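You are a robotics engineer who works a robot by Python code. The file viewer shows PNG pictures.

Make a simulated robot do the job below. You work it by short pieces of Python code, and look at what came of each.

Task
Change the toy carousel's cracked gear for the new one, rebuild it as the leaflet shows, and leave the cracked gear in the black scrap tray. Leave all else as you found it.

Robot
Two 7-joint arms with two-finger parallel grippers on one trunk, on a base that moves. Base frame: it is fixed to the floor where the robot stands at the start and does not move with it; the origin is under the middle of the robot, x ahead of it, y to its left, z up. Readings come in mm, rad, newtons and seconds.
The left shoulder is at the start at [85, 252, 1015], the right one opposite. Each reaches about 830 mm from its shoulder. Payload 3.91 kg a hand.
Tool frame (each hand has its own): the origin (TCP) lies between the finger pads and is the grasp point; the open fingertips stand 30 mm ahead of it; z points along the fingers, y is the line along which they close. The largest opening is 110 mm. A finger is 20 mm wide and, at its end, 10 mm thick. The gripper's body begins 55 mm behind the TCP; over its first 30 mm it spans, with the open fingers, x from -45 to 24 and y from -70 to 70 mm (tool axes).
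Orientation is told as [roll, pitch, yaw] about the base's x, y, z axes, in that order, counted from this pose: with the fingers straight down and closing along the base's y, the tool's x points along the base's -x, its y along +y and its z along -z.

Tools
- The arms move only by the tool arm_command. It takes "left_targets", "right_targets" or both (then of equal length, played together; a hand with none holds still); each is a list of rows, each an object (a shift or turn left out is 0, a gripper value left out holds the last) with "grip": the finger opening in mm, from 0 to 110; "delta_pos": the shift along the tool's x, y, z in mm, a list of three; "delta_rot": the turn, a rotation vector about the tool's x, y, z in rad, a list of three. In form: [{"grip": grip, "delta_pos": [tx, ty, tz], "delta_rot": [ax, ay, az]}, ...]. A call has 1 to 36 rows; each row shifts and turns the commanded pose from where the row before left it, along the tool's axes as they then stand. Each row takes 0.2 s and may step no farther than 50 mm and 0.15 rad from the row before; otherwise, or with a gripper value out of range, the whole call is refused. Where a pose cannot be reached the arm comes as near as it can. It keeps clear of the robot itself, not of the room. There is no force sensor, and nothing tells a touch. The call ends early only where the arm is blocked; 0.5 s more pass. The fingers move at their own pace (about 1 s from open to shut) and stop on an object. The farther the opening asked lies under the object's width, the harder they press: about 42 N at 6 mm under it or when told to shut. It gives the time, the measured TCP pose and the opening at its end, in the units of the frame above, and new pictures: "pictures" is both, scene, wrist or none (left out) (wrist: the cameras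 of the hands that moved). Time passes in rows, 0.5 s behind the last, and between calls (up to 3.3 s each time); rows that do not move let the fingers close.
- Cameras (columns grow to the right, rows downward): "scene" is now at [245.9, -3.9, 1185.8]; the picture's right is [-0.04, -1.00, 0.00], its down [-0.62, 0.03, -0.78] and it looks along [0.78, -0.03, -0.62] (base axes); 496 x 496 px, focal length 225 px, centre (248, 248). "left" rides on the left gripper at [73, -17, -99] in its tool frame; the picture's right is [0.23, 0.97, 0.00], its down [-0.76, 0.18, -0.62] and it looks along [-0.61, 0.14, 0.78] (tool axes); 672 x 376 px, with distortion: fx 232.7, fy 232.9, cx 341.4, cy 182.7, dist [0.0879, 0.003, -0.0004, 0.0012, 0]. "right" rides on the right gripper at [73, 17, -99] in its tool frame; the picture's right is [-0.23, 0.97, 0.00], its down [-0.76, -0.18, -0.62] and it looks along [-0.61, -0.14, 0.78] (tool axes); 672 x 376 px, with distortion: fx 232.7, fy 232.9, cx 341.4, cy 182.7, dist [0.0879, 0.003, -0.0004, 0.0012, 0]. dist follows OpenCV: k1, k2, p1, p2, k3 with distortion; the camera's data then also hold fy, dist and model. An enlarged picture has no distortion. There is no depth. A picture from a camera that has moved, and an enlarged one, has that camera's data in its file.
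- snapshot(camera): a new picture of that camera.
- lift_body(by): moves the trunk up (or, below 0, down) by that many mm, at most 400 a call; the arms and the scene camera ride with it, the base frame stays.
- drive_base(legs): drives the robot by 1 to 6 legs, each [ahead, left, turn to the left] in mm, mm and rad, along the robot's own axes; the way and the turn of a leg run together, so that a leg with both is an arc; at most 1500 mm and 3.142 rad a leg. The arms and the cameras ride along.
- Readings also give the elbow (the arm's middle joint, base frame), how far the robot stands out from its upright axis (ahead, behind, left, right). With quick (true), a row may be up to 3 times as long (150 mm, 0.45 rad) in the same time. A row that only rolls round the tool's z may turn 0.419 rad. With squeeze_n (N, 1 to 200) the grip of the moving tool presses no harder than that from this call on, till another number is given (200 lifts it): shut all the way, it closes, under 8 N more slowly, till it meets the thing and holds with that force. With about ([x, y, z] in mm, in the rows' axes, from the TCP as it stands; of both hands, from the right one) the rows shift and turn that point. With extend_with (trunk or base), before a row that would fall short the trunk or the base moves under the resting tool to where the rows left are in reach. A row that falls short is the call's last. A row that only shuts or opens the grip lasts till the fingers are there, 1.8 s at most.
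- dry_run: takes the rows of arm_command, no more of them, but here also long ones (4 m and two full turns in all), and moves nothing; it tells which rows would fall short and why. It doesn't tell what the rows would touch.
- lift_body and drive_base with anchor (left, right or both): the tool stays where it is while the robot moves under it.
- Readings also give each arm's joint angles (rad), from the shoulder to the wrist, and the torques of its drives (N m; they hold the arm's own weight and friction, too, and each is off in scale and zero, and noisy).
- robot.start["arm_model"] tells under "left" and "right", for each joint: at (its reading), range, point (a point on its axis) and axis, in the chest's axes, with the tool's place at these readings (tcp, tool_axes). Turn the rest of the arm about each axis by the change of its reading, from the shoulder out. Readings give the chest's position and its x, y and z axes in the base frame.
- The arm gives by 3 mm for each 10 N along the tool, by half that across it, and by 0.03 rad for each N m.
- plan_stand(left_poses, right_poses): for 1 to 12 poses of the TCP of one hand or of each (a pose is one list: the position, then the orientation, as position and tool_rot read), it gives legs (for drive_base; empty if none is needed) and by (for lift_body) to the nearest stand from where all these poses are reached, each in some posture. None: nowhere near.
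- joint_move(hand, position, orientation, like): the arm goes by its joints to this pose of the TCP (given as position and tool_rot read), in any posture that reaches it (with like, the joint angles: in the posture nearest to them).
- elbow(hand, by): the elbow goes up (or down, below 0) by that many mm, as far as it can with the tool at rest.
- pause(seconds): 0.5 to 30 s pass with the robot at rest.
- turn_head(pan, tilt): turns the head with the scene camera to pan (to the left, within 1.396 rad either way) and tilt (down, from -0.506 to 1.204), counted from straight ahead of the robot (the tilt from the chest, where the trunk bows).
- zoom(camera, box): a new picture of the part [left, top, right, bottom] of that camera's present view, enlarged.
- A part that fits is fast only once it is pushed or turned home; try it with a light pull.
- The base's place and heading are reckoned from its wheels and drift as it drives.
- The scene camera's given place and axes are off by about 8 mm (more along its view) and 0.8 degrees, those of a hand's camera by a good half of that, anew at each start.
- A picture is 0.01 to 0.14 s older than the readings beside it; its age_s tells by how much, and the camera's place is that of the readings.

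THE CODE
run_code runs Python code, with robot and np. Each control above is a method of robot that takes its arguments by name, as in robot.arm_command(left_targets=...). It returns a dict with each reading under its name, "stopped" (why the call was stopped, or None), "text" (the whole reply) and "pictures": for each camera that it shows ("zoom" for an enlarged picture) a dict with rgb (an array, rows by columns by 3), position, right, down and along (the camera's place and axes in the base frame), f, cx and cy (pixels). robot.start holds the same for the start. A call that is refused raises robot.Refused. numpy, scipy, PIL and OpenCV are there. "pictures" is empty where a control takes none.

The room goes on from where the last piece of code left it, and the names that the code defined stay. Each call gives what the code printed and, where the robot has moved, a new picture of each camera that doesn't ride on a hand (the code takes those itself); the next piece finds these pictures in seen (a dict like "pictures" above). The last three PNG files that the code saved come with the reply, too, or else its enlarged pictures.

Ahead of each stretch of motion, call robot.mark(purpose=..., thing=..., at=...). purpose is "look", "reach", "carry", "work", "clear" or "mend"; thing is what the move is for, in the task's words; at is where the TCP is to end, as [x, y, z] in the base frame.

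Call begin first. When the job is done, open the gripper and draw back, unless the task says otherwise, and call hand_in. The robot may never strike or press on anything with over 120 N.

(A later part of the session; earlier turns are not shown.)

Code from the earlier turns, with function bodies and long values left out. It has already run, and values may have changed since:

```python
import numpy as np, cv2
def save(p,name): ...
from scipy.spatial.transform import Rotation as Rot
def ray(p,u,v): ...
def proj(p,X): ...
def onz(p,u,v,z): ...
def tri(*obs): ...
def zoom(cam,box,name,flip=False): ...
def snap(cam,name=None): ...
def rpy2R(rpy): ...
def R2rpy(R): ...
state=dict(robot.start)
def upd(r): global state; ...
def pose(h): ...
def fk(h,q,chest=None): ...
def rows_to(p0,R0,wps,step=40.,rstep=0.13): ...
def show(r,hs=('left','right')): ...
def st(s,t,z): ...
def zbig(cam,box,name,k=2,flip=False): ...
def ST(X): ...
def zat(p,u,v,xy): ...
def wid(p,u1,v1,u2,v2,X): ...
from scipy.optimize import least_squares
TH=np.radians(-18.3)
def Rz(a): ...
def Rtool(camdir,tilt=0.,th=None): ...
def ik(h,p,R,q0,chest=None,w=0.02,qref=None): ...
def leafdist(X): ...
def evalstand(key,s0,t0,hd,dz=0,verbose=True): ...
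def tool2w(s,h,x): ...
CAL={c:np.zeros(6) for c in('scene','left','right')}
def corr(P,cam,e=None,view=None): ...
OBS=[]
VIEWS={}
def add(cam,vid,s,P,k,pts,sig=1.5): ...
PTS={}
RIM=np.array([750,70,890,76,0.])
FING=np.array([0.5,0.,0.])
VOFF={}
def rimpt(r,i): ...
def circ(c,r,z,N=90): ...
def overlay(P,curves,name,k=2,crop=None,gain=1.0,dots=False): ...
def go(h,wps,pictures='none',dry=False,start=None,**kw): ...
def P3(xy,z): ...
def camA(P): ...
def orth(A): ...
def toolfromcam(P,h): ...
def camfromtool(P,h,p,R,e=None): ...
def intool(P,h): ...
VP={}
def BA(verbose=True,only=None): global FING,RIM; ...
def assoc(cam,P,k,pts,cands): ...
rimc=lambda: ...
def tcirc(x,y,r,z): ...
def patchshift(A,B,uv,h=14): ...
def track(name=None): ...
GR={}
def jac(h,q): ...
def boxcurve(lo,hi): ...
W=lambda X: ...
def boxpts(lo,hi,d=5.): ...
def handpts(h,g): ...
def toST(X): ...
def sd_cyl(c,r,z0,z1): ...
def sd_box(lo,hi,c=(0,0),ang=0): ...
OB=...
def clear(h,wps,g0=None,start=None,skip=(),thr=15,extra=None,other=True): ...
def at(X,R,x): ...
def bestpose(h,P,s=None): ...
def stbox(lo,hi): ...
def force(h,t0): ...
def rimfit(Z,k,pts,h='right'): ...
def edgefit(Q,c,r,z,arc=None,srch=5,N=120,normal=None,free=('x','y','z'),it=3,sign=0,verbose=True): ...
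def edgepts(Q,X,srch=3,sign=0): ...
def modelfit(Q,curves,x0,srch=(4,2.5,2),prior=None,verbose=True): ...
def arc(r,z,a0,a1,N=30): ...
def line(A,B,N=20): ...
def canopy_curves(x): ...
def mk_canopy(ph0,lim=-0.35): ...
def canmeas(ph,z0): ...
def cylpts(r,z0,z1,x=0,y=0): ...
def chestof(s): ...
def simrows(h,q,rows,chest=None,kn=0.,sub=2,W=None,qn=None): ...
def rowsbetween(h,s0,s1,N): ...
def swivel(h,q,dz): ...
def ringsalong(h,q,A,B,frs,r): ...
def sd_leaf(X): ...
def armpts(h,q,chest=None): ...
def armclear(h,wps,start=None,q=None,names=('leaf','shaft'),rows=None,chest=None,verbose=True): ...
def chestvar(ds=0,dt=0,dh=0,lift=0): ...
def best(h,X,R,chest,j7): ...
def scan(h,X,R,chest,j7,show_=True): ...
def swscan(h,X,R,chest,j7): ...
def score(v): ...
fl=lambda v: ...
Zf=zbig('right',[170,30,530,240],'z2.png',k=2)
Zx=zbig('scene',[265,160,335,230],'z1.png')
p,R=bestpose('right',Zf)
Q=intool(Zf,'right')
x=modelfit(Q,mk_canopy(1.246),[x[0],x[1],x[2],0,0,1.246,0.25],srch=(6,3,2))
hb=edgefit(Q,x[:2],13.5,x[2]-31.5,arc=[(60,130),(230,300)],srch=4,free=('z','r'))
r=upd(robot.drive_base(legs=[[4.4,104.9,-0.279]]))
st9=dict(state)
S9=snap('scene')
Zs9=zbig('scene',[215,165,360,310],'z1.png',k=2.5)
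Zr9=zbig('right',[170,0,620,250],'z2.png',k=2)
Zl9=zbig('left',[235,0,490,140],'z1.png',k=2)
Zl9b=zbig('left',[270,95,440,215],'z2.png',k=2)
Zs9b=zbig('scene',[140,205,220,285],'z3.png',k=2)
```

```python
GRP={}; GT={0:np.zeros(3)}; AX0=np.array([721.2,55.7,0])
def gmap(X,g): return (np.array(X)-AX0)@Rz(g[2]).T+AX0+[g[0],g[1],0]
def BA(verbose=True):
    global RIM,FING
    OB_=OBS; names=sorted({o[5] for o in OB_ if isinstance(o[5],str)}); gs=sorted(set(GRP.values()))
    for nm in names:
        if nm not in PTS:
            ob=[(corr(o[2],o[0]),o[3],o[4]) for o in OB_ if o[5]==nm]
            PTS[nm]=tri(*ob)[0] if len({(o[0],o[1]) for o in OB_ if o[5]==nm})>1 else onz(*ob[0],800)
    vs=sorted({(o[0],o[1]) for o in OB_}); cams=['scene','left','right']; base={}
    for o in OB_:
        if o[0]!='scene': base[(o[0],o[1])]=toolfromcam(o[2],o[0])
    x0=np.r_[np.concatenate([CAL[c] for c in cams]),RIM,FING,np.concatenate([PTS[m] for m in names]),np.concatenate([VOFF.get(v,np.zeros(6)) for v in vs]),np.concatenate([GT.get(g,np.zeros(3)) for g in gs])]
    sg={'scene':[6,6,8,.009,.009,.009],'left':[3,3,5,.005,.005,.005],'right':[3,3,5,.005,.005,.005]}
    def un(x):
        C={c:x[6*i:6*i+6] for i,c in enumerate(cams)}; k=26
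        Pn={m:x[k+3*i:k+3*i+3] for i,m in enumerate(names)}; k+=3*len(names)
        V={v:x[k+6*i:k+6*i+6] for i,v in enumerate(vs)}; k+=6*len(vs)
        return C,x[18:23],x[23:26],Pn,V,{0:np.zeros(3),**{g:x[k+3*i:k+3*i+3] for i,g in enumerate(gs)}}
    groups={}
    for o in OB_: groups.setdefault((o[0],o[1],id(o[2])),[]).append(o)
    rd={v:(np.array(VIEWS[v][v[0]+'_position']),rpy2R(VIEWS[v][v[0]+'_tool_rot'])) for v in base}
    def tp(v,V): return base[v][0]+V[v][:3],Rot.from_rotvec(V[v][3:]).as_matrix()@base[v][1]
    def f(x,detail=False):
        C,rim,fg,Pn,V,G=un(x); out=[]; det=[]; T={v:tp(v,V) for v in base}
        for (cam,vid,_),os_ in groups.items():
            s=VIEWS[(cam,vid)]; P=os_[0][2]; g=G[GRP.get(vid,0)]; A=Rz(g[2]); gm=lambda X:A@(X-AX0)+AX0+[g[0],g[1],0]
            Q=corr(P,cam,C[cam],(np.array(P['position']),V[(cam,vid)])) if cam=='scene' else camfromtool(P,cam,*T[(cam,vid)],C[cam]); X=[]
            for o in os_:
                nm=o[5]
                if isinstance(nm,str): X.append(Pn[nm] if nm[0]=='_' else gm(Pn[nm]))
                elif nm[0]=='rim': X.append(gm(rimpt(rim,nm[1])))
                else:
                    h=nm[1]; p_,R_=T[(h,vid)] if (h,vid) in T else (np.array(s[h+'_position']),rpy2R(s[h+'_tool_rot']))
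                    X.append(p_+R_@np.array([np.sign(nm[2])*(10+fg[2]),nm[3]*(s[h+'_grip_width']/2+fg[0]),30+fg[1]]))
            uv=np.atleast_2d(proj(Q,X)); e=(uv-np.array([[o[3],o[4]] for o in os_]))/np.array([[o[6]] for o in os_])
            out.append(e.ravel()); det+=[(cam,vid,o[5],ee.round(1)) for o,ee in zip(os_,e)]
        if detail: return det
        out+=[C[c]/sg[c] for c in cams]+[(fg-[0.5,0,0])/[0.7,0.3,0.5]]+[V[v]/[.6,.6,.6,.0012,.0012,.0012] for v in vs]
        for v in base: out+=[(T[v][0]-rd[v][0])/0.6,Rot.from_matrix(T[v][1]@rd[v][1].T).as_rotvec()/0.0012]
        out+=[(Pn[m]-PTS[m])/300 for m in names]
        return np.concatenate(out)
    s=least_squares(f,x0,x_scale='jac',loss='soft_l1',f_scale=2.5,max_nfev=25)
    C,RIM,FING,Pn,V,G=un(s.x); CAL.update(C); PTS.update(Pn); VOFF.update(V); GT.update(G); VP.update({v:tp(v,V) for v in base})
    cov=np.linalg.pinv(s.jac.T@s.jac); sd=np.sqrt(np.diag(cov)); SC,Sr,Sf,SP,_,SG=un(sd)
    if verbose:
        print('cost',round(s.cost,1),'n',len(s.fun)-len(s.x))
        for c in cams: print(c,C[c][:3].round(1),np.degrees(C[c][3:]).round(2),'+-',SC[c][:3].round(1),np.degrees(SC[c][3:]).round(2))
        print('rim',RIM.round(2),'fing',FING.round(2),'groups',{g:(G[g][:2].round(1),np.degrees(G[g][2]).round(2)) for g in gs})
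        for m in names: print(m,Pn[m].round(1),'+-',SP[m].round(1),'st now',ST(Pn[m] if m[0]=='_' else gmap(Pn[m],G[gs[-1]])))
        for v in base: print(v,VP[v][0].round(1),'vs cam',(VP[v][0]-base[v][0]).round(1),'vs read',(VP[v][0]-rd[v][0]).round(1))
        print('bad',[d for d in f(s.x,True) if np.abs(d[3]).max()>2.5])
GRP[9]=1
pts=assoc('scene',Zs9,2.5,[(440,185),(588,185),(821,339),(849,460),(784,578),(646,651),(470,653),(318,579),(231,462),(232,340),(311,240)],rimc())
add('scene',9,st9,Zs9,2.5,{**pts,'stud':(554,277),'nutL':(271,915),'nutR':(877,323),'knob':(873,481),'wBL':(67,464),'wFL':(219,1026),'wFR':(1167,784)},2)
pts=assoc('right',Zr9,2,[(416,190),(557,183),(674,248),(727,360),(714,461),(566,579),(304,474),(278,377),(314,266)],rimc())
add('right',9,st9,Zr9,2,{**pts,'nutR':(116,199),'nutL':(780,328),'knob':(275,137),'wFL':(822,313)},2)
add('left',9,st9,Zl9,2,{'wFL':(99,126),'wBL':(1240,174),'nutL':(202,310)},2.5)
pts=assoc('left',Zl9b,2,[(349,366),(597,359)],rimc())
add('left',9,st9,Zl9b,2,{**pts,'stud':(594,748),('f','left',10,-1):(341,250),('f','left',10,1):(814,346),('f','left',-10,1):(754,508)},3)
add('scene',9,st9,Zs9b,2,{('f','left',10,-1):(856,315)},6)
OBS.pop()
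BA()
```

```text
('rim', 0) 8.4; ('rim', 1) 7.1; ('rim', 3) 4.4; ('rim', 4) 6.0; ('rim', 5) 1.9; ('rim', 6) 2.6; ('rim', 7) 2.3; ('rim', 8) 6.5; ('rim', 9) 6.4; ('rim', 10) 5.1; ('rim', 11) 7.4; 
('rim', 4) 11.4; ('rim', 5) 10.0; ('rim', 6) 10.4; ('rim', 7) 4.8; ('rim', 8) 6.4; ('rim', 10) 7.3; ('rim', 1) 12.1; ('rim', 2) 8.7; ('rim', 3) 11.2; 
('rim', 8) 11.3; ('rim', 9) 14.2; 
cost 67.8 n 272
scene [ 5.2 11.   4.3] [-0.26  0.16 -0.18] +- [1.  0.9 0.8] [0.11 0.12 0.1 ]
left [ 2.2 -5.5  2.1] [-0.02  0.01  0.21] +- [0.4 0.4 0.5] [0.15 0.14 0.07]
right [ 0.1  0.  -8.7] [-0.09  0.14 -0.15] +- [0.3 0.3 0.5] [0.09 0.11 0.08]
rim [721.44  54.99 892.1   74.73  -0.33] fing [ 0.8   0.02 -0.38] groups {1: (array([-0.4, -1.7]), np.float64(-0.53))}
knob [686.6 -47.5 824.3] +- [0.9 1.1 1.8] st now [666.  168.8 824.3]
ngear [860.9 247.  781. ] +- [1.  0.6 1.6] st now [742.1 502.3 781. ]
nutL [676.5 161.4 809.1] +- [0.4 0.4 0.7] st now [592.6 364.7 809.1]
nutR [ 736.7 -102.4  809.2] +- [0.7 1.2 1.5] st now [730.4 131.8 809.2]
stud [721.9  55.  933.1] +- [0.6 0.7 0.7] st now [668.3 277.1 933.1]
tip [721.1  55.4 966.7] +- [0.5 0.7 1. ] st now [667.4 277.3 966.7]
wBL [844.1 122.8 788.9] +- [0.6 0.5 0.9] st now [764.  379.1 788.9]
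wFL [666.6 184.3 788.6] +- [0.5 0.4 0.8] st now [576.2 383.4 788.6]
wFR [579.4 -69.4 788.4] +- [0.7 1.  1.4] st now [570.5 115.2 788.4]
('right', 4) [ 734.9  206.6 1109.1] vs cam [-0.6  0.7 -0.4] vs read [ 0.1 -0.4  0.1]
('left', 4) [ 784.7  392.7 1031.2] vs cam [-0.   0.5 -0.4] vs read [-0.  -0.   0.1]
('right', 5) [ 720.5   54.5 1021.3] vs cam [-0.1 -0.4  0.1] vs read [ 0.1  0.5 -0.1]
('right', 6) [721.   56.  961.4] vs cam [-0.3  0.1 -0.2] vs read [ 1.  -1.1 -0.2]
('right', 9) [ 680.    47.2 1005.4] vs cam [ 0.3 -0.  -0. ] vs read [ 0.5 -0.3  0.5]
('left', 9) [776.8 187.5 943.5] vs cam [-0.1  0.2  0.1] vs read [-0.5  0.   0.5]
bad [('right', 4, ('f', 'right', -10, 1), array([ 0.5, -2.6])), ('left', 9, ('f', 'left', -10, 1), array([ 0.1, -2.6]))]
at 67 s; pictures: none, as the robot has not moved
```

```python
G1=GT[1]; NOW={k:gmap(v,G1) for k,v in PTS.items()}; AX=(gmap(P3(RIM,0),G1)[:2]+NOW['stud'][:2])/2; axs=ST(P3(AX,0))[:2]; print(AX,axs)
Q=camfromtool(Zl9,'left',*VP[('left',9)])
for u,v in((400,17),(700,26),(1000,35)):
    o,d=ray(Q,u/2,v/2); A_,B_=NOW['wFL'],NOW['wBL']; nn=np.cross(B_-A_,[0,0,1]); print('base bottom z',(o+d*((A_-o)@nn)/(d@nn))[2].round(1))
for u,v in((400,143),(700,158),(1000,175)):
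    o,d=ray(Q,u/2,v/2); print('cover top?',(o+d*((A_-o)@nn)/(d@nn))[2].round(1))
x=edgefit(Q,AX,75,804,arc=[(20,130)],srch=5,free=('z','r')); 
overlay(Q,[circ(AX,75,803),circ(AX,75,799),circ(AX,14,803),circ(AX,14,827),circ(NOW['nutL'],13,809),circ(NOW['nutL'],13,796)],'z1.png',k=2,gain=1.3,dots=True)
def setOB():
    a_=axs
    OB.update({'table':sd_box([465,-600,700],[1200,930,760]),'base':sd_box([570,112,758],[765,384,792.5]),'canopy':sd_cyl(a_,75,888,896),'canopy2':sd_cyl(a_,45,888,908),'canhub':sd_cyl(a_,14,905,923),
 'shaft':sd_cyl(a_,4,790,934),'sleeve':sd_cyl(a_,11,827,905),'plat':sd_cyl(a_,75,798,803.5),'hub':sd_cyl(a_,14,800,827),'knob':sd_cyl((666,168.8),12.5,790,825),
 'nutL':sd_cyl((592.6,364.7),13.5,790,810),'nutR':sd_cyl((730.4,131.8),13.5,790,810),'blue':sd_box([682,448,758],[803,562,777])})
    for k_,an in enumerate((147,30,274)): OB['plane%d'%k_]=sd_box([26,-28,805],[80,26,853],a_,an)
setOB()
p,R=VP[('right',9)]; print(ST(p))
for tgt in((800,190),(800,130),(850,295),(730,132)):
    wp=[dict(p=st(715,228,995),R=Rtool(225),n=3),dict(p=st(tgt[0]-20,tgt[1]+5,950),R=Rtool(205),n=3),dict(p=st(*tgt,820),R=Rtool(185),n=4)]
    for dz in(0,50):
        print(tgt,dz,end=' '); armclear('right',wp,start=(p,R),q=swivel('right',state['right_joint angles'],dz))
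```

```text
[721.287  53.268] [668.1 277.1]
base bottom z 761.3
base bottom z 761.0
base bottom z 760.7
cover top? 789.8
cover top? 790.2
cover top? 790.9
circle [721.29  53.27 804.82  75.62] n 25 med 0.12
[ 630.8  258.4 1005.4]
(800, 190) 0 arm clear {'leaf': (51, 9), 'shaft': (96, 9), 'left': (207, 0)} min joint margins [0.75 0.93 0.93 0.59 1.22 0.31 0.03] end q [ 1.94  0.52 -1.64  1.25 -1.64  1.4  -2.59] elb [ 539.   34. 1063.]
(800, 190) 50 arm clear {'leaf': (57, 9), 'shaft': (101, 9), 'left': (207, 0)} min joint margins [0.53 0.9  0.65 0.59 1.41 0.48 0.  ] end q [ 2.09  0.5  -1.91  1.24 -1.45  1.25 -2.59] elb [ 546.   40. 1101.]
(800, 130) 0 arm clear {'leaf': (11, 9), 'shaft': (136, 9), 'left': (207, 0)} min joint margins [0.75 1.02 0.94 0.59 1.23 0.31 0.02] end q [ 1.93  0.62 -1.63  1.22 -1.63  1.4  -2.71] elb [ 522.    7. 1064.]
(800, 130) 50 arm clear {'leaf': (14, 9), 'shaft': (140, 9), 'left': (207, 0)} min joint margins [0.53 1.   0.66 0.59 1.42 0.48 0.  ] end q [ 2.09  0.59 -1.91  1.22 -1.44  1.26 -2.72] elb [ 529.   13. 1100.]
(850, 295) 0 arm clear {'leaf': (134, 8), 'shaft': (61, 9), 'left': (166, 6)} min joint margins [0.75 0.55 0.93 0.59 1.25 0.31 0.03] end q [ 1.94  0.14 -1.64  0.81 -1.61  1.41 -2.64] elb [ 580.  153. 1059.]
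(850, 295) 50 arm clear {'leaf': (144, 8), 'shaft': (69, 9), 'left': (165, 6)} min joint margins [0.53 0.53 0.68 0.59 1.48 0.48 0.  ] end q [ 2.03  0.13 -1.88  0.81 -1.38  1.31 -2.65] elb [ 584.  158. 1083.]
(730, 132) 0 arm clear {'leaf': (17, 9), 'shaft': (125, 9), 'left': (207, 0)} min joint margins [0.75 1.06 0.92 0.59 1.19 0.31 0.03] end q [ 1.93  0.81 -1.65  1.59 -1.68  1.39 -2.52] elb [ 481.  -40. 1068.]
(730, 132) 50 arm clear {'leaf': (21, 9), 'shaft': (125, 9), 'left': (207, 0)} min joint margins [0.53 1.05 0.62 0.59 1.33 0.48 0.  ] end q [ 2.13  0.77 -1.95  1.59 -1.54  1.23 -2.52] elb [ 490.  -34. 1111.]
at 67 s; pictures: z1.png
```

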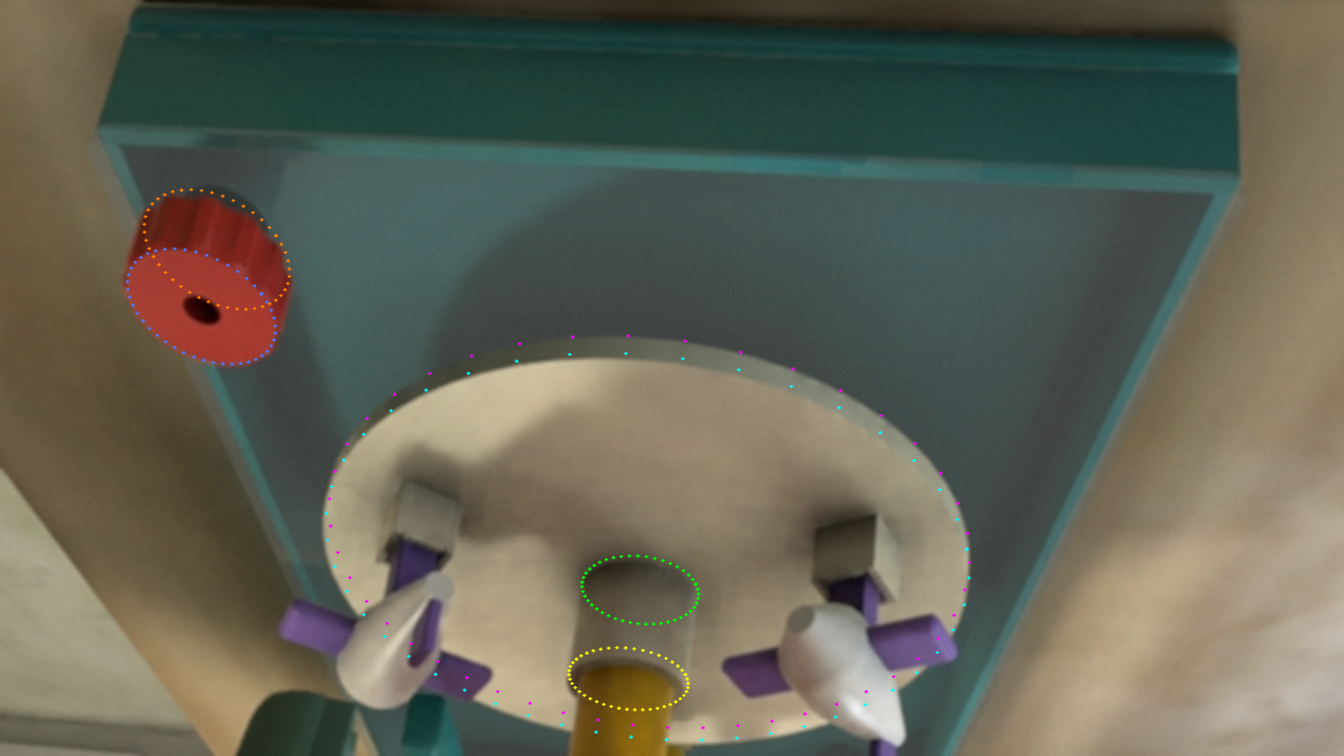

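```python
ZT=760.0; FINP=st(848,188,0)[:2]
wp=[dict(p=st(720,228,1000),R=Rtool(212),n=3),dict(p=st(800,200,955),R=Rtool(188),n=3),dict(p=st(840,190,880),R=Rtool(172),n=2),dict(p=P3(FINP,835),R=Rtool(165),n=1),dict(p=P3(FINP,812),n=1),dict(p=P3(FINP,804),n=1)]
clear('right',wp,start=(p,R),extra=cylpts(15,-6,38.3)); armclear('right',wp,start=(p,R))
robot.mark(purpose='carry',thing='finial',at=fl(P3(FINP,798)))
r=go('right',wp,start=(p,R)); tr0=state['right_joint torques']
Za=zbig('right',[170,0,620,250],'z2.png',k=2); Zb=zbig('scene',[255,130,335,210],'z1.png'); st10=dict(state)
```

```text
11 rows; close: {('load', 'table'): (5.7, 10), ('finger', 'table'): (14.0, 10)}
arm clear {'leaf': (67, 8), 'shaft': (99, 10), 'left': (208, 0)} min joint margins [0.74 0.75 0.92 0.6  1.26 0.31 0.18] end q [ 1.92  0.35 -1.64  0.87 -1.61  1.38 -2.44] elb [ 562.   87. 1054.]
11 rows; t 69.3 err [1.1 0.3 0.5] rot [-0.004 -0.     0.003]
right [865.2 -87.5 804.5] [-0.003 -0.002 -0.578] grip 27.6 q [ 1.91  0.35 -1.62  0.87 -1.63  1.39 -2.44] elb [ 564.  -94. 1052.]
   elbow st [ 565.2   87.6 1051.6] leaf 171 chest [390.5, 349.2, 1116.8]
at 69 s; pictures: scene, z2.png, z1.png
```

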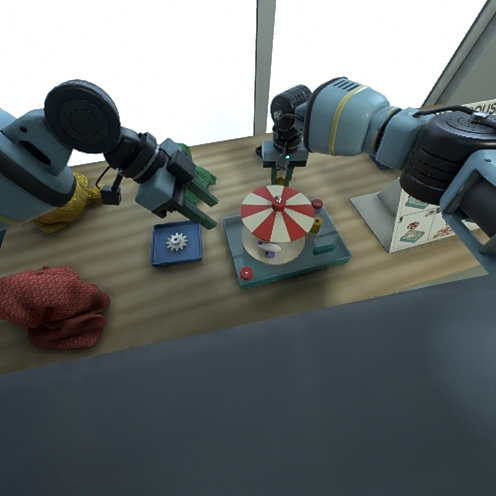

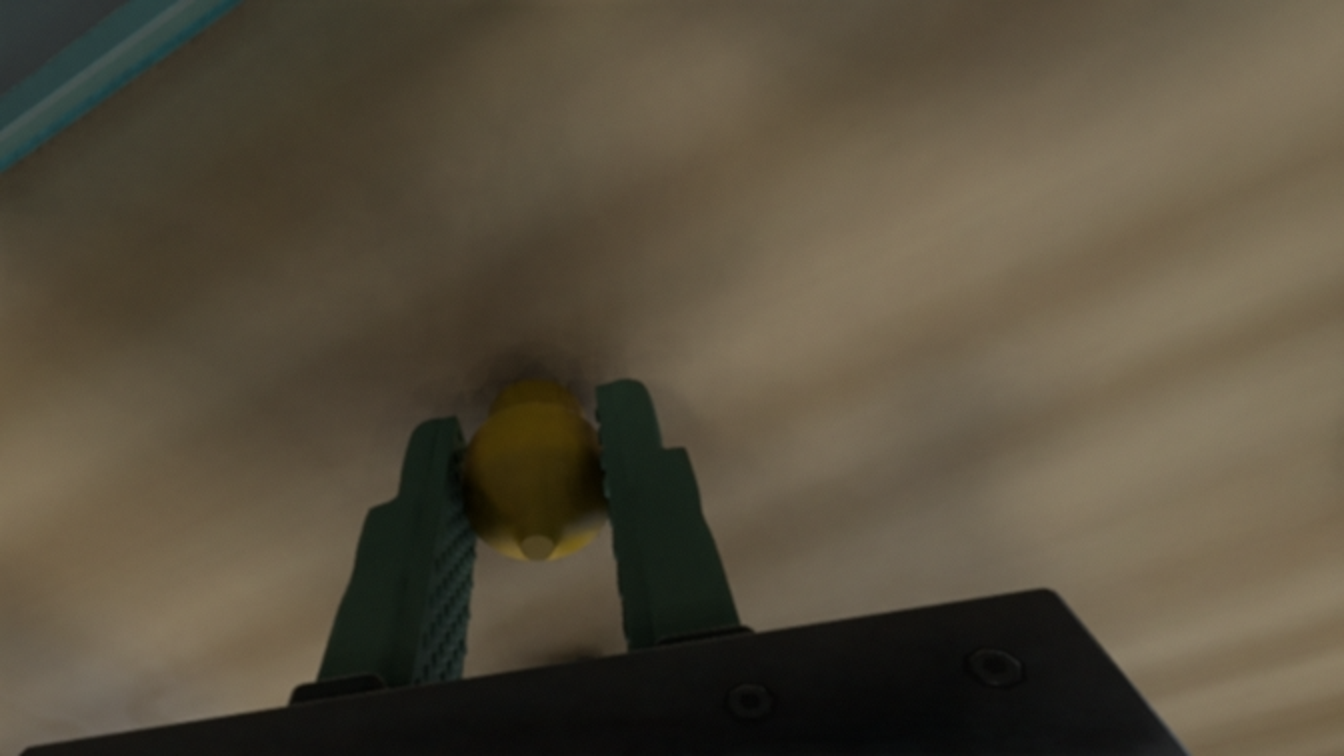

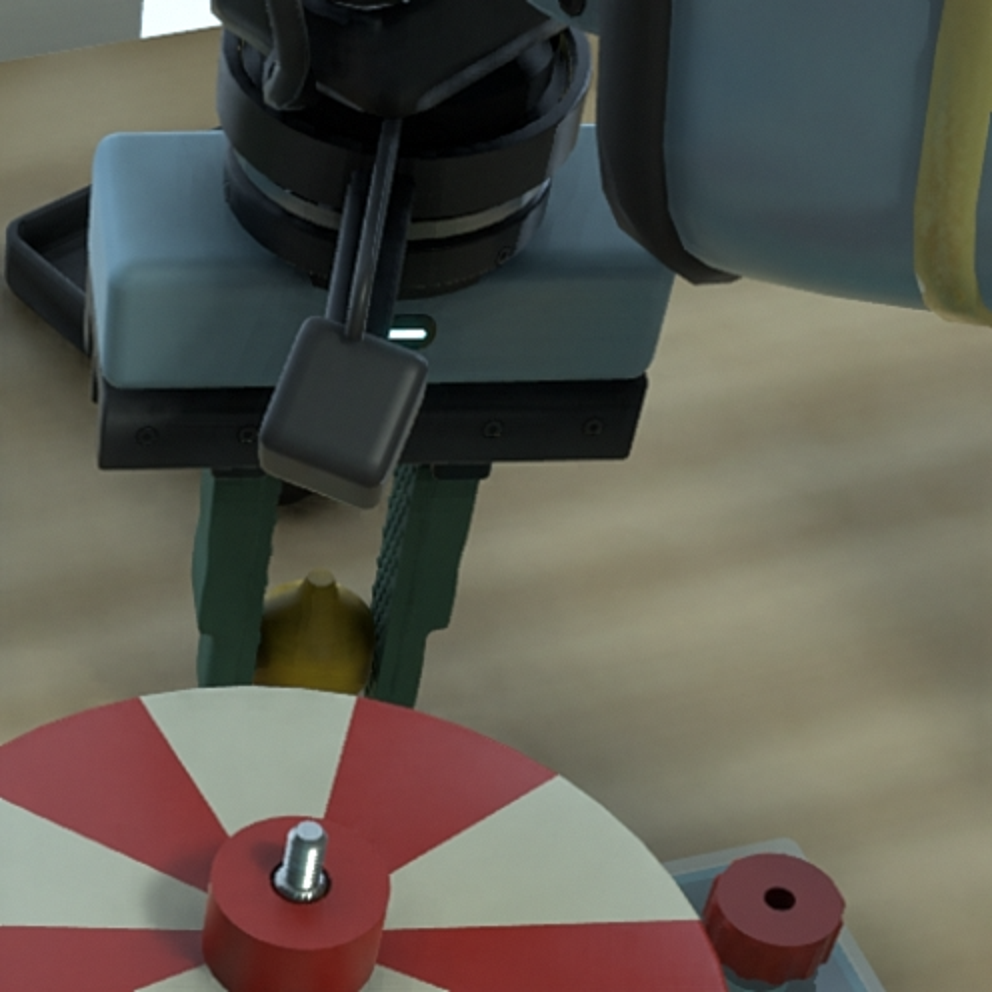

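```python
r=upd(robot.arm_command(right_targets=[dict(delta_pos=[0,0,4.5]),dict(delta_pos=[0,0,2.5]),dict(delta_pos=[0,0,1.5])])); show(r,('right',)); print(force('right',tr0))
Zp=zbig('right',[170,0,620,250],'z2.png',k=2); print(bestpose('right',Zp)[0],bestpose('right',Za,st10)[0])
```

```text
right [865.4 -86.8 797.6] [ 0.    -0.003 -0.577] grip 27.6 q [ 1.9   0.35 -1.62  0.87 -1.63  1.38 -2.44] elb [ 562.  -90. 1048.]
[-1.2 -0.7 -3.2]
[865.236 -87.201 797.792] [865.445 -87.213 804.024]
at 70 s; pictures: scene, z2.png
```

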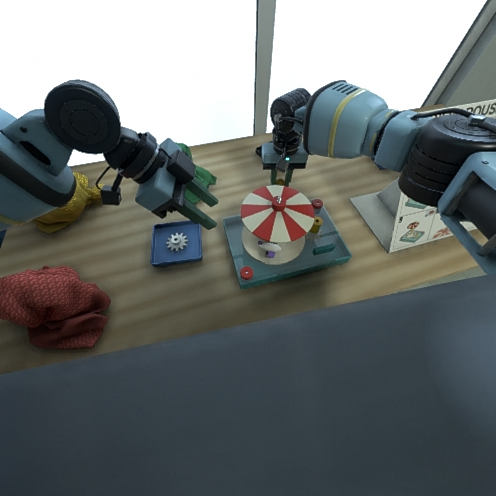

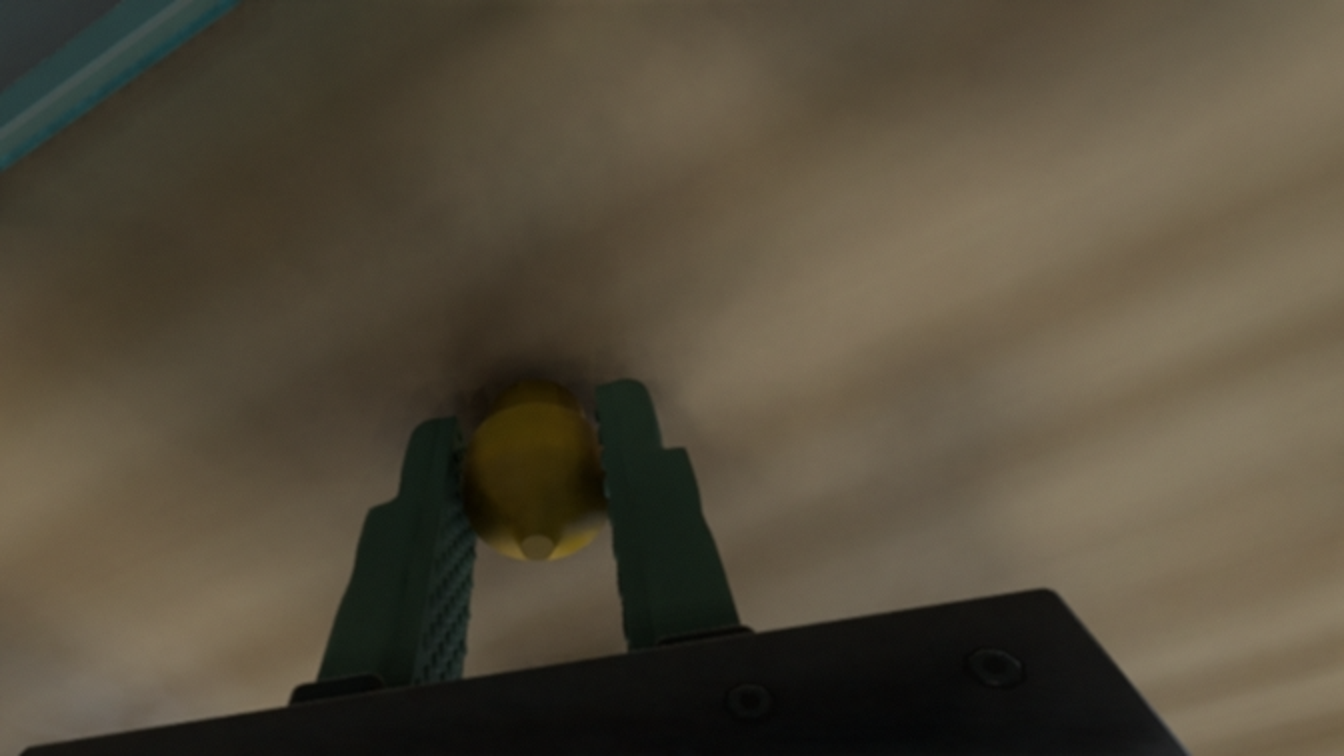

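```python
ZT=759.6; p,R=bestpose('right',Zp); GR['finial']['park']=(p.copy(),R.copy()); GR['finial']['parkpic']=Zp
OB['finial']=sd_cyl(ST(p)[:2],15,760,804)
p0=p-[0,0,1.8]
wp=[dict(p=p0,grip=44,n=1),dict(p=p0+[0,0,14],n=1),dict(p=p0+[0,0,50],n=1),dict(p=st(835,195,895),R=Rtool(155),n=2),dict(p=st(790,215,955),R=Rtool(140),n=2),dict(p=st(720,252,985),R=Rtool(122),n=3),dict(p=P3(AX,975),R=Rtool(105),n=3)]
clear('right',wp,start=(p0,R)); armclear('right',wp,start=(p0,R))
robot.mark(purpose='clear',thing='finial',at=fl(p0+[0,0,50]))
rows,_,_=rows_to(p0,R,wp); print(robot.dry_run(right_targets=rows)['text'])
r=upd(robot.arm_command(right_targets=rows[:1]))
robot.mark(purpose='reach',thing='canopy',at=fl(P3(AX,939.5)))
r=upd(robot.arm_command(right_targets=rows[1:])); show(r,('right',))
Za=zbig('right',[170,0,530,210],'z2.png',k=2); st11=dict(state)
```

```text
13 rows; close: {('finger', 'finial'): (3.8, 0), ('finger', 'table'): (5.9, 0)}
arm clear {'leaf': (68, 1), 'shaft': (96, 0), 'left': (172, 12)} min joint margins [0.77 0.75 0.95 0.63 1.23 0.33 0.56] end q [ 2.19  0.62 -1.53  1.89 -1.45  1.65 -0.65] elb [ 524.    7. 1140.]
every row is in reach
right [722.9  54.  976.7] [ 0.    -0.001 -1.643] grip 43.5 q [ 2.2   0.62 -1.56  1.88 -1.45  1.62 -0.65] elb [ 495. -158. 1148.]
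at 73 s; pictures: scene, z2.png
```

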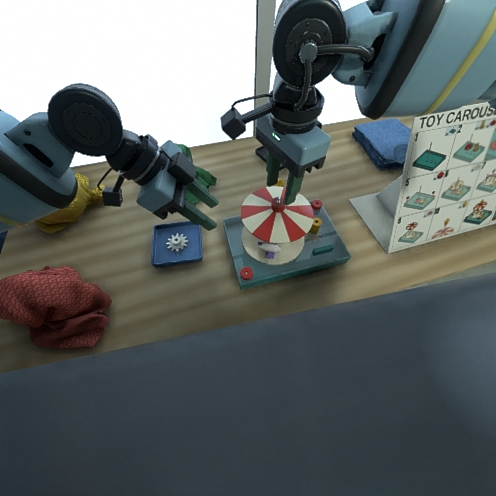

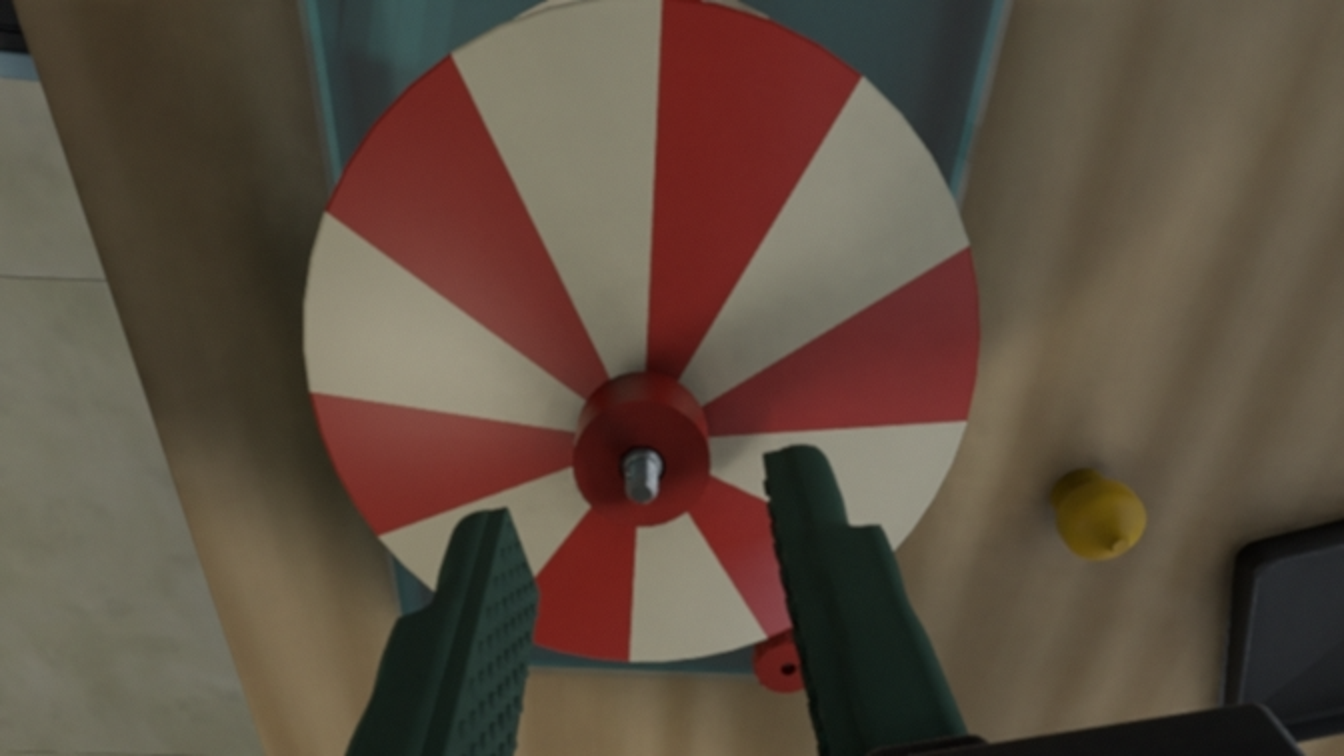

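```python
def canfit(Z_,uv,z0,k=2,h='right',arcs=[(40,110),(250,320),(165,195)],c0=(0,0)):
    Q=intool(Z_,h); x=edgefit(Q,c0,74.4,z0,arc=arcs,srch=10,verbose=False); X=onz(Q,uv[0]/k,uv[1]/k,x[2]); ph=np.arctan2(X[1]-x[1],X[0]-x[0])
    return modelfit(Q,mk_canopy(ph),[x[0],x[1],x[2],0,0,ph,0.25],srch=(5,3,2))
x=canfit(Za,(969,246),84); Q=intool(Za,'right')
hb=edgefit(Q,x[:2],13.8,x[2]-30,arc=[(70,140),(220,290)],srch=4,free=('x','y'))
print('stud tip',onz(Q,642/2,494/2,x[2]-41))
d=[float(hb[0]),float(hb[1]),float(x[2]-47.5)]; print(d)
r=upd(robot.arm_command(right_targets=[dict(delta_pos=[d[0],d[1],d[2]-14],grip=38),dict(delta_pos=[0,0,10]),dict(delta_pos=[0,0,4])])); show(r,('right',))
Zb=zbig('right',[170,0,530,210],'z2.png',k=2); Q=intool(Zb,'right'); x=edgefit(Q,(0,0),74.4,47.5,arc=[(50,110),(250,310)],srch=8); hb=edgefit(Q,x[:2],13.8,x[2]-30,arc=[(70,140),(220,290)],srch=4,free=('x','y'))
```

```text
fit [ 0.643 -0.547 83.053  0.001 -0.005  1.32   0.248] +- [0.027 0.021 0.042 0.001 0.001 0.    0.004] n 238 med 0.19
circle [ 0.75 -0.49 53.05 13.8 ] n 31 med 0.2
stud tip [ 0.602 -0.462 42.053]
[0.7488183352548521, -0.4932471812040253, 35.552674424384804]
right [719.8  53.8 939.8] [-0.001  0.    -1.632] grip 37.4 q [ 2.14  0.63 -1.59  1.9  -1.52  1.57 -0.65] elb [ 497. -160. 1125.]
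circle [ 0.88  1.63 46.97 74.4 ] n 40 med 0.11
circle [ 0.96  1.63 16.97 13.8 ] n 45 med 0.14
at 75 s; pictures: scene, z2.png
```

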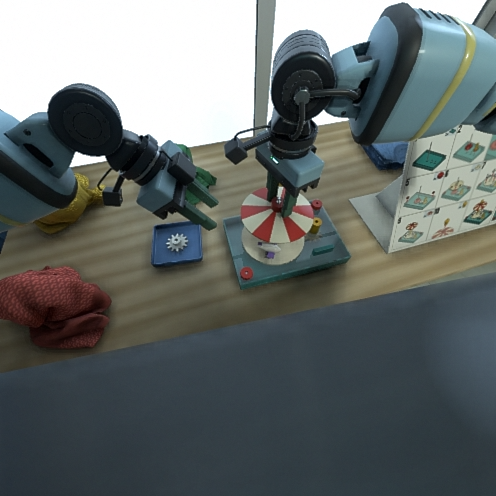

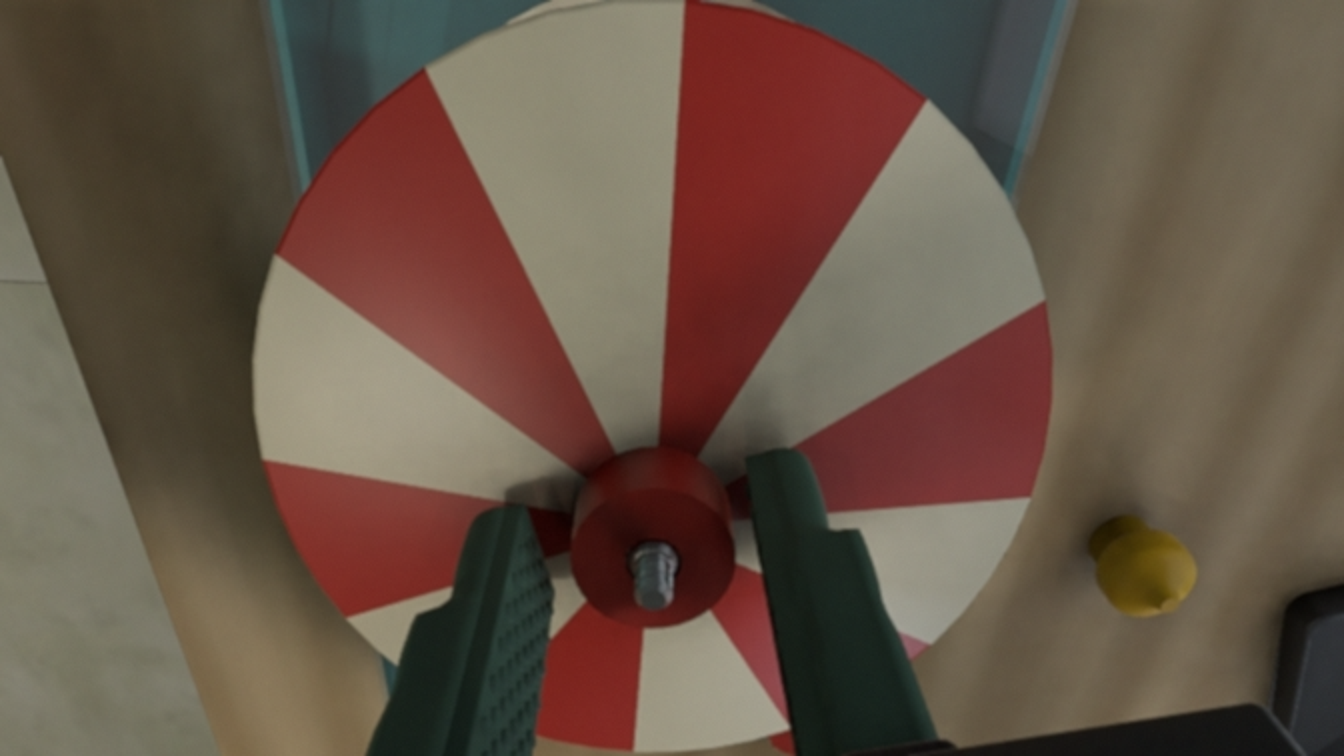

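```python
TB=[140,130,366,356]; REF=robot.zoom(camera='scene',box=TB)['pictures']['zoom']
TRK={k:NOW[k].copy() for k in('wFL','wFR','wBL','nutL')}; TRK['wBR']=NOW['wFR']+NOW['wBL']-NOW['wFL']; Sc=corr(S9,'scene')
for nm,(u,v) in dict(blueFL=(153,264),blueFR=(202,259),red=(105,300),foot=(350,199)).items():
    if 145<u<360: TRK[nm]=onz(Sc,u,v,772)
r=upd(robot.arm_command(right_targets=[dict(delta_pos=[0.9,1.5,0.3]),dict(grip=0)])); show(r,('right',)); tr0=state['right_joint torques']
Zb=robot.zoom(camera='right',box=[170,0,530,210])['pictures']['zoom']; Q=intool(Zb,'right'); x=edgefit(Q,(0,0),74.4,47,arc=[(50,110),(250,310)],srch=8); hb=edgefit(Q,x[:2],13.8,x[2]-30,arc=[(70,140),(220,290)],srch=4,free=('x','y'))
GR['canopy']=dict(pose=bestpose('right',Zb),pic=Zb,rim=x,hub=hb); track()
robot.mark(purpose='carry',thing='canopy',at=fl(st(855,300,810)))
r=upd(robot.arm_command(right_targets=[dict(delta_pos=[0,0,-d_]) for d_ in(4,7,9,10,14,16)])); show(r,('right',)); print(force('right',tr0))
Zc=zbig('right',[170,0,530,210],'z2.png',k=2); Q=intool(Zc,'right'); x=edgefit(Q,(0,0),74.4,47,arc=[(50,110),(250,310)],srch=8); track()
Zl=zbig('left',[235,40,490,240],'z1.png',k=2); st12=dict(state)
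```

```text
right [721.8  54.8 939.7] [-0.001  0.    -1.632] grip 26.8 q [ 2.14  0.62 -1.59  1.9  -1.52  1.57 -0.64] elb [ 499. -158. 1130.]
circle [-1.03  0.2  47.09 74.4 ] n 40 med 0.1
circle [-0.96  0.1  17.09 13.8 ] n 35 med 0.21
wFL [0. 0.] 1.0 | wFR [-0.02  0.04] 1.0 | wBL [-0.03 -0.04] 1.0 | nutL [ 0.05 -0.04] 1.0 | wBR [-0.02 -0.08] 1.0 | blueFL [ 0.01 -0.06] 1.0 | blueFR [-0.02 -0.03] 1.0 | foot [-0.01 -0.02] 1.0 | 
right [ 724.2   55.5 1001. ] [-0.001  0.    -1.632] grip 26.8 q [ 2.25  0.61 -1.53  1.86 -1.4   1.66 -0.66] elb [ 502. -158. 1161.]
[2.5 1.  0.4]
circle [-1.09  0.24 47.12 74.4 ] n 40 med 0.19
wFL [ 0.2  -0.27] 0.99 | wFR [ 0.1  -0.76] 0.99 | wBL [ 0.74 -0.28] 0.97 | nutL [ 0.2  -0.27] 0.98 | blueFL [0.64 0.48] 0.98 | blueFR [0.41 0.01] 1.0 | foot [ 0.6  -1.29] 0.99 |
at 77 s; pictures: scene, z2.png, trk.png, z1.png
```

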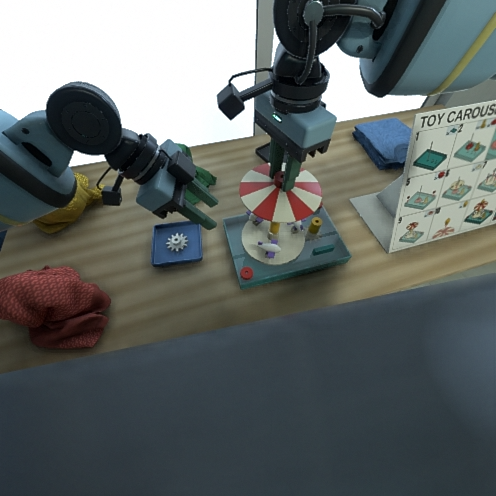

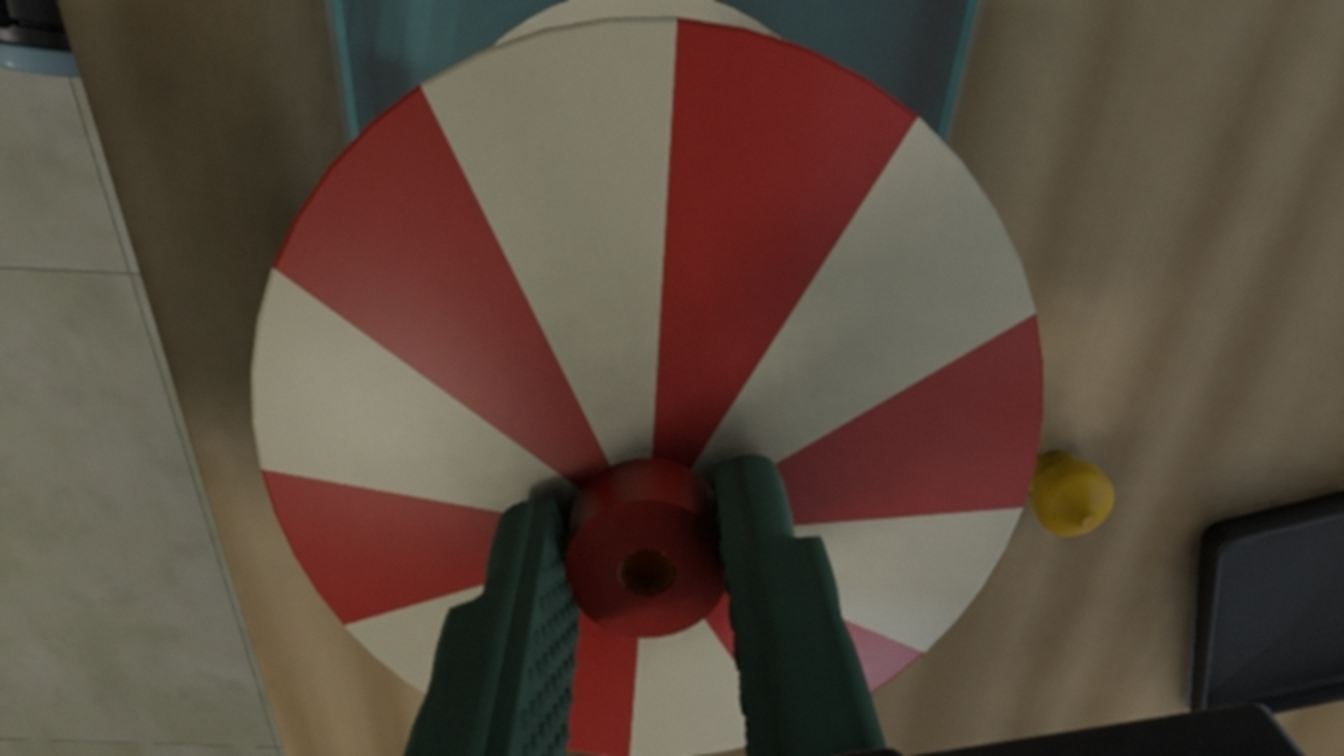

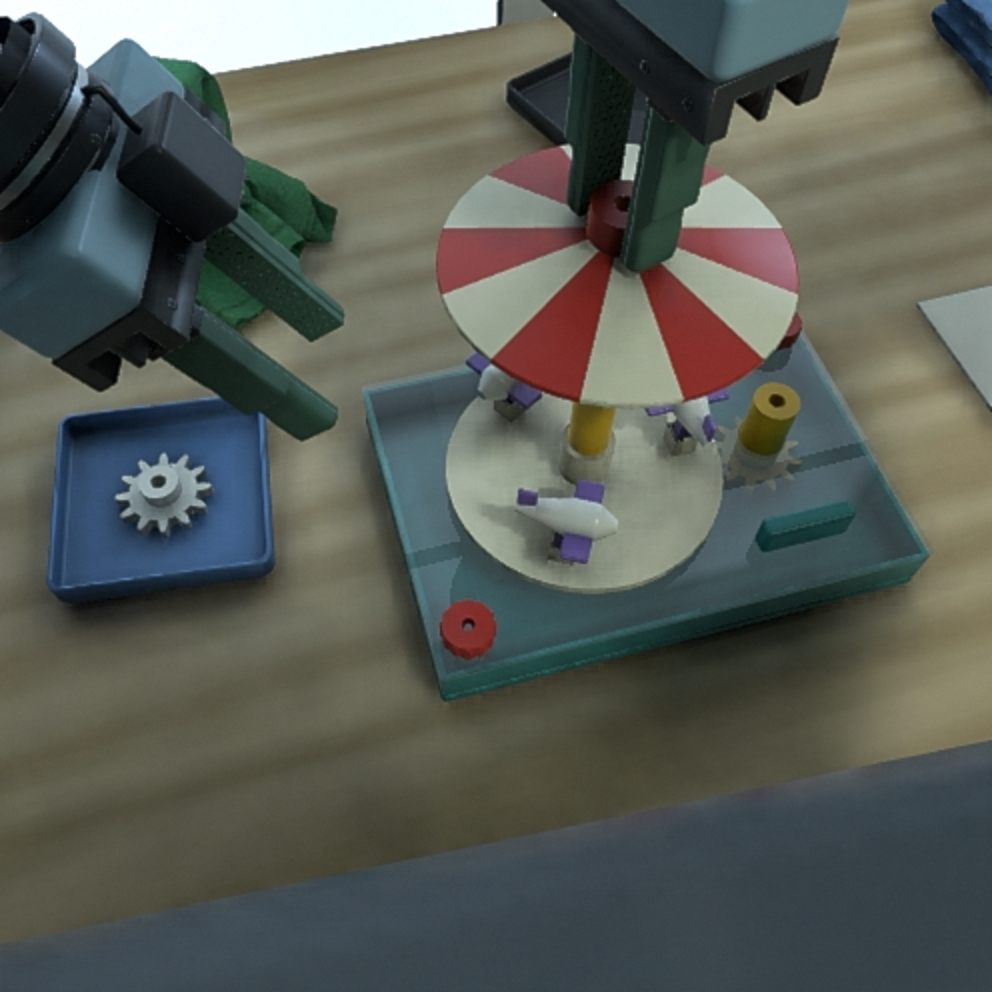

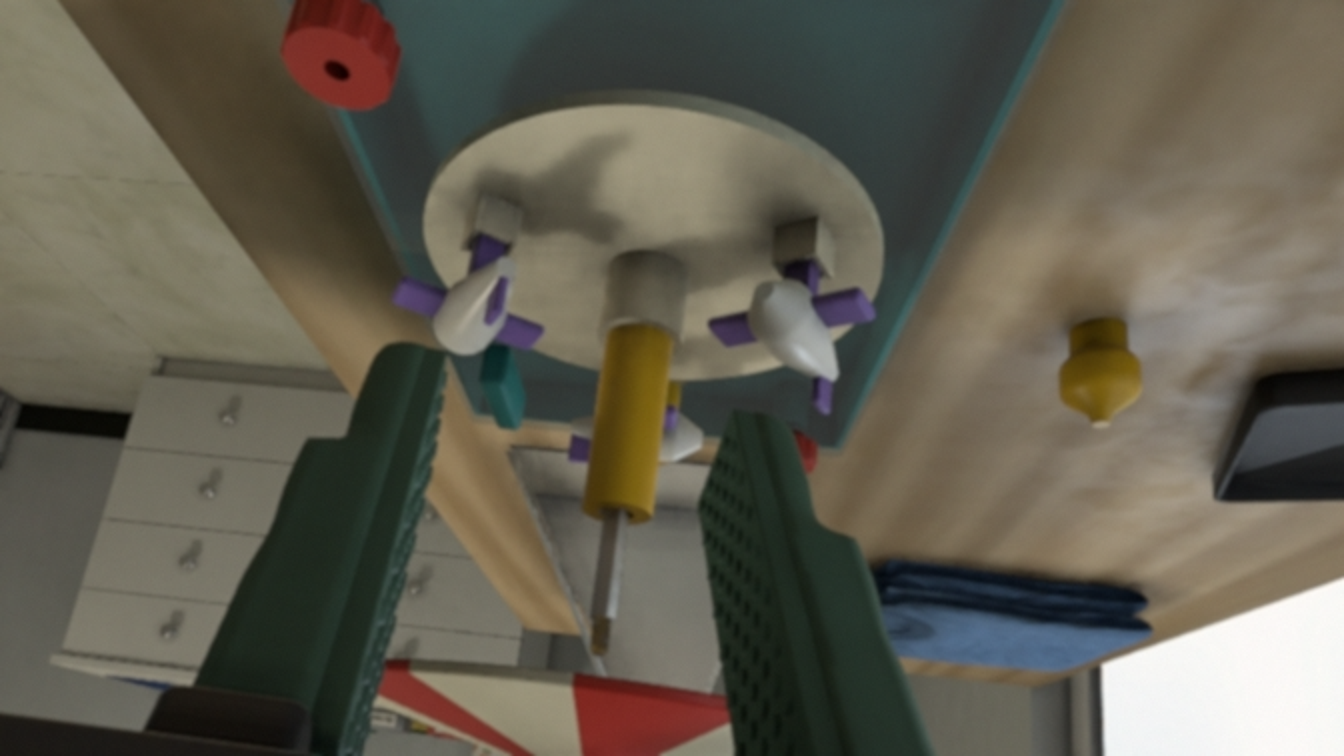

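```python
Q=camfromtool(Zl,'left',*bestpose('left',Zl)); print('sleeve top',zat(Q,619/2,511/2,AX),'shoulder',zat(Q,602/2,619/2,AX),'tip',zat(Q,599/2,652/2,AX))
for k_ in('canopy','canopy2','canhub'): OB.pop(k_)
OB['green']=lambda X:np.minimum(sd_box([0,0,755],[160,160,800],(862,439),-47.5)(X),sd_cyl((975,455),70,755,870)(X))
OB['black']=sd_box([-60,-60,755],[60,60,777],(996,136),18)
CANP=st(853,300,0)[:2]; p,R=bestpose('right',Zc)
canload=np.vstack([circ((-1,0),75,z,60) for z in(47,50.5)]+[circ((-1,0),45,40,30)])
wp=[dict(p=st(745,286,1003),R=Rtool(84),n=3),dict(p=st(815,296,975),R=Rtool(62),n=3),dict(p=st(847,299,925),R=Rtool(47),n=2),dict(p=P3(CANP,865),R=Rtool(40),n=2),dict(p=P3(CANP,830),n=1),dict(p=P3(CANP,816),n=1),dict(p=P3(CANP,811.5),n=1),dict(p=P3(CANP,808.5),n=1)]
clear('right',wp,start=(p,R),extra=canload,thr=25); armclear('right',wp,start=(p,R))
go('right',wp,start=(p,R),dry=True)
```

```text
sleeve top (np.float64(888.2), 0.8) shoulder (np.float64(922.4), 0.0) tip (np.float64(932.3), 0.4)
14 rows; close: {('load', 'table'): (-2.0, 13), ('load', 'base'): (12.3, 13), ('load', 'shaft'): (17.2, 3), ('finger', 'table'): (18.5, 13), ('load', 'finial'): (20.5, 10), ('load', 'plane1'): (22.5, 8), ('load', 'left'): (42.1, 1)}
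arm clear {'leaf': (143, 10), 'shaft': (54, 13), 'left': (163, 8)} min joint margins [0.72 0.51 0.86 0.72 1.3  0.35 2.4 ] end q [ 1.94  0.11 -1.7   0.75 -1.56  1.37 -0.14] elb [ 582.  164. 1059.]
DRY 14 every row is in reach
at 77 s; pictures: scene
```

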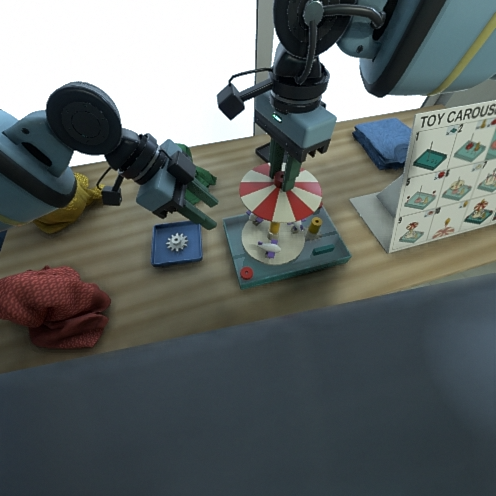

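```python
wp[-1]['p']=P3(CANP,809); wp[-2]['p']=P3(CANP,812.5); wp[-3]['p']=P3(CANP,818)
r=go('right',wp,start=(p,R))
Zp=zbig('right',[170,0,530,210],'z2.png',k=2); Q=intool(Zp,'right'); x=edgefit(Q,(-1,0),74.4,47,arc=[(50,110),(250,310)],srch=8); print(bestpose('right',Zp)[0]); track()
Zs13=zbig('scene',[225,180,325,280],'z1.png',k=2.5); st13=dict(state)
```

```text
14 rows; t 79.9 err [-1.1  0.7  0.9] rot [ 0.002 -0.     0.001]
right [903.   17.7 809.9] [-0.002  0.001 -2.762] grip 26.8 q [ 1.93  0.11 -1.67  0.76 -1.59  1.39 -0.13] elb [ 604.  -28. 1058.]
   elbow st [ 581.9  163.5 1057.5] leaf 208 chest [387.9, 349.2, 1119.4]
circle [-1.13  0.18 47.15 74.4 ] n 40 med 0.12
[903.279  16.978 809.964]
wFL [ 0.3  -0.18] 0.98 | wFR [ 0.05 -0.35] 0.98 | wBL [-0.01  0.08] 0.92 | nutL [ 0.44 -0.27] 0.96 | wBR [ 0.99 -1.22] 0.96 | blueFL [0.53 0.16] 0.96 | blueFR [0.44 0.  ] 0.99 | foot [ 0.14 -1.62] 0.97 |
at 80 s; pictures: scene, z2.png, trk.png, z1.png
```

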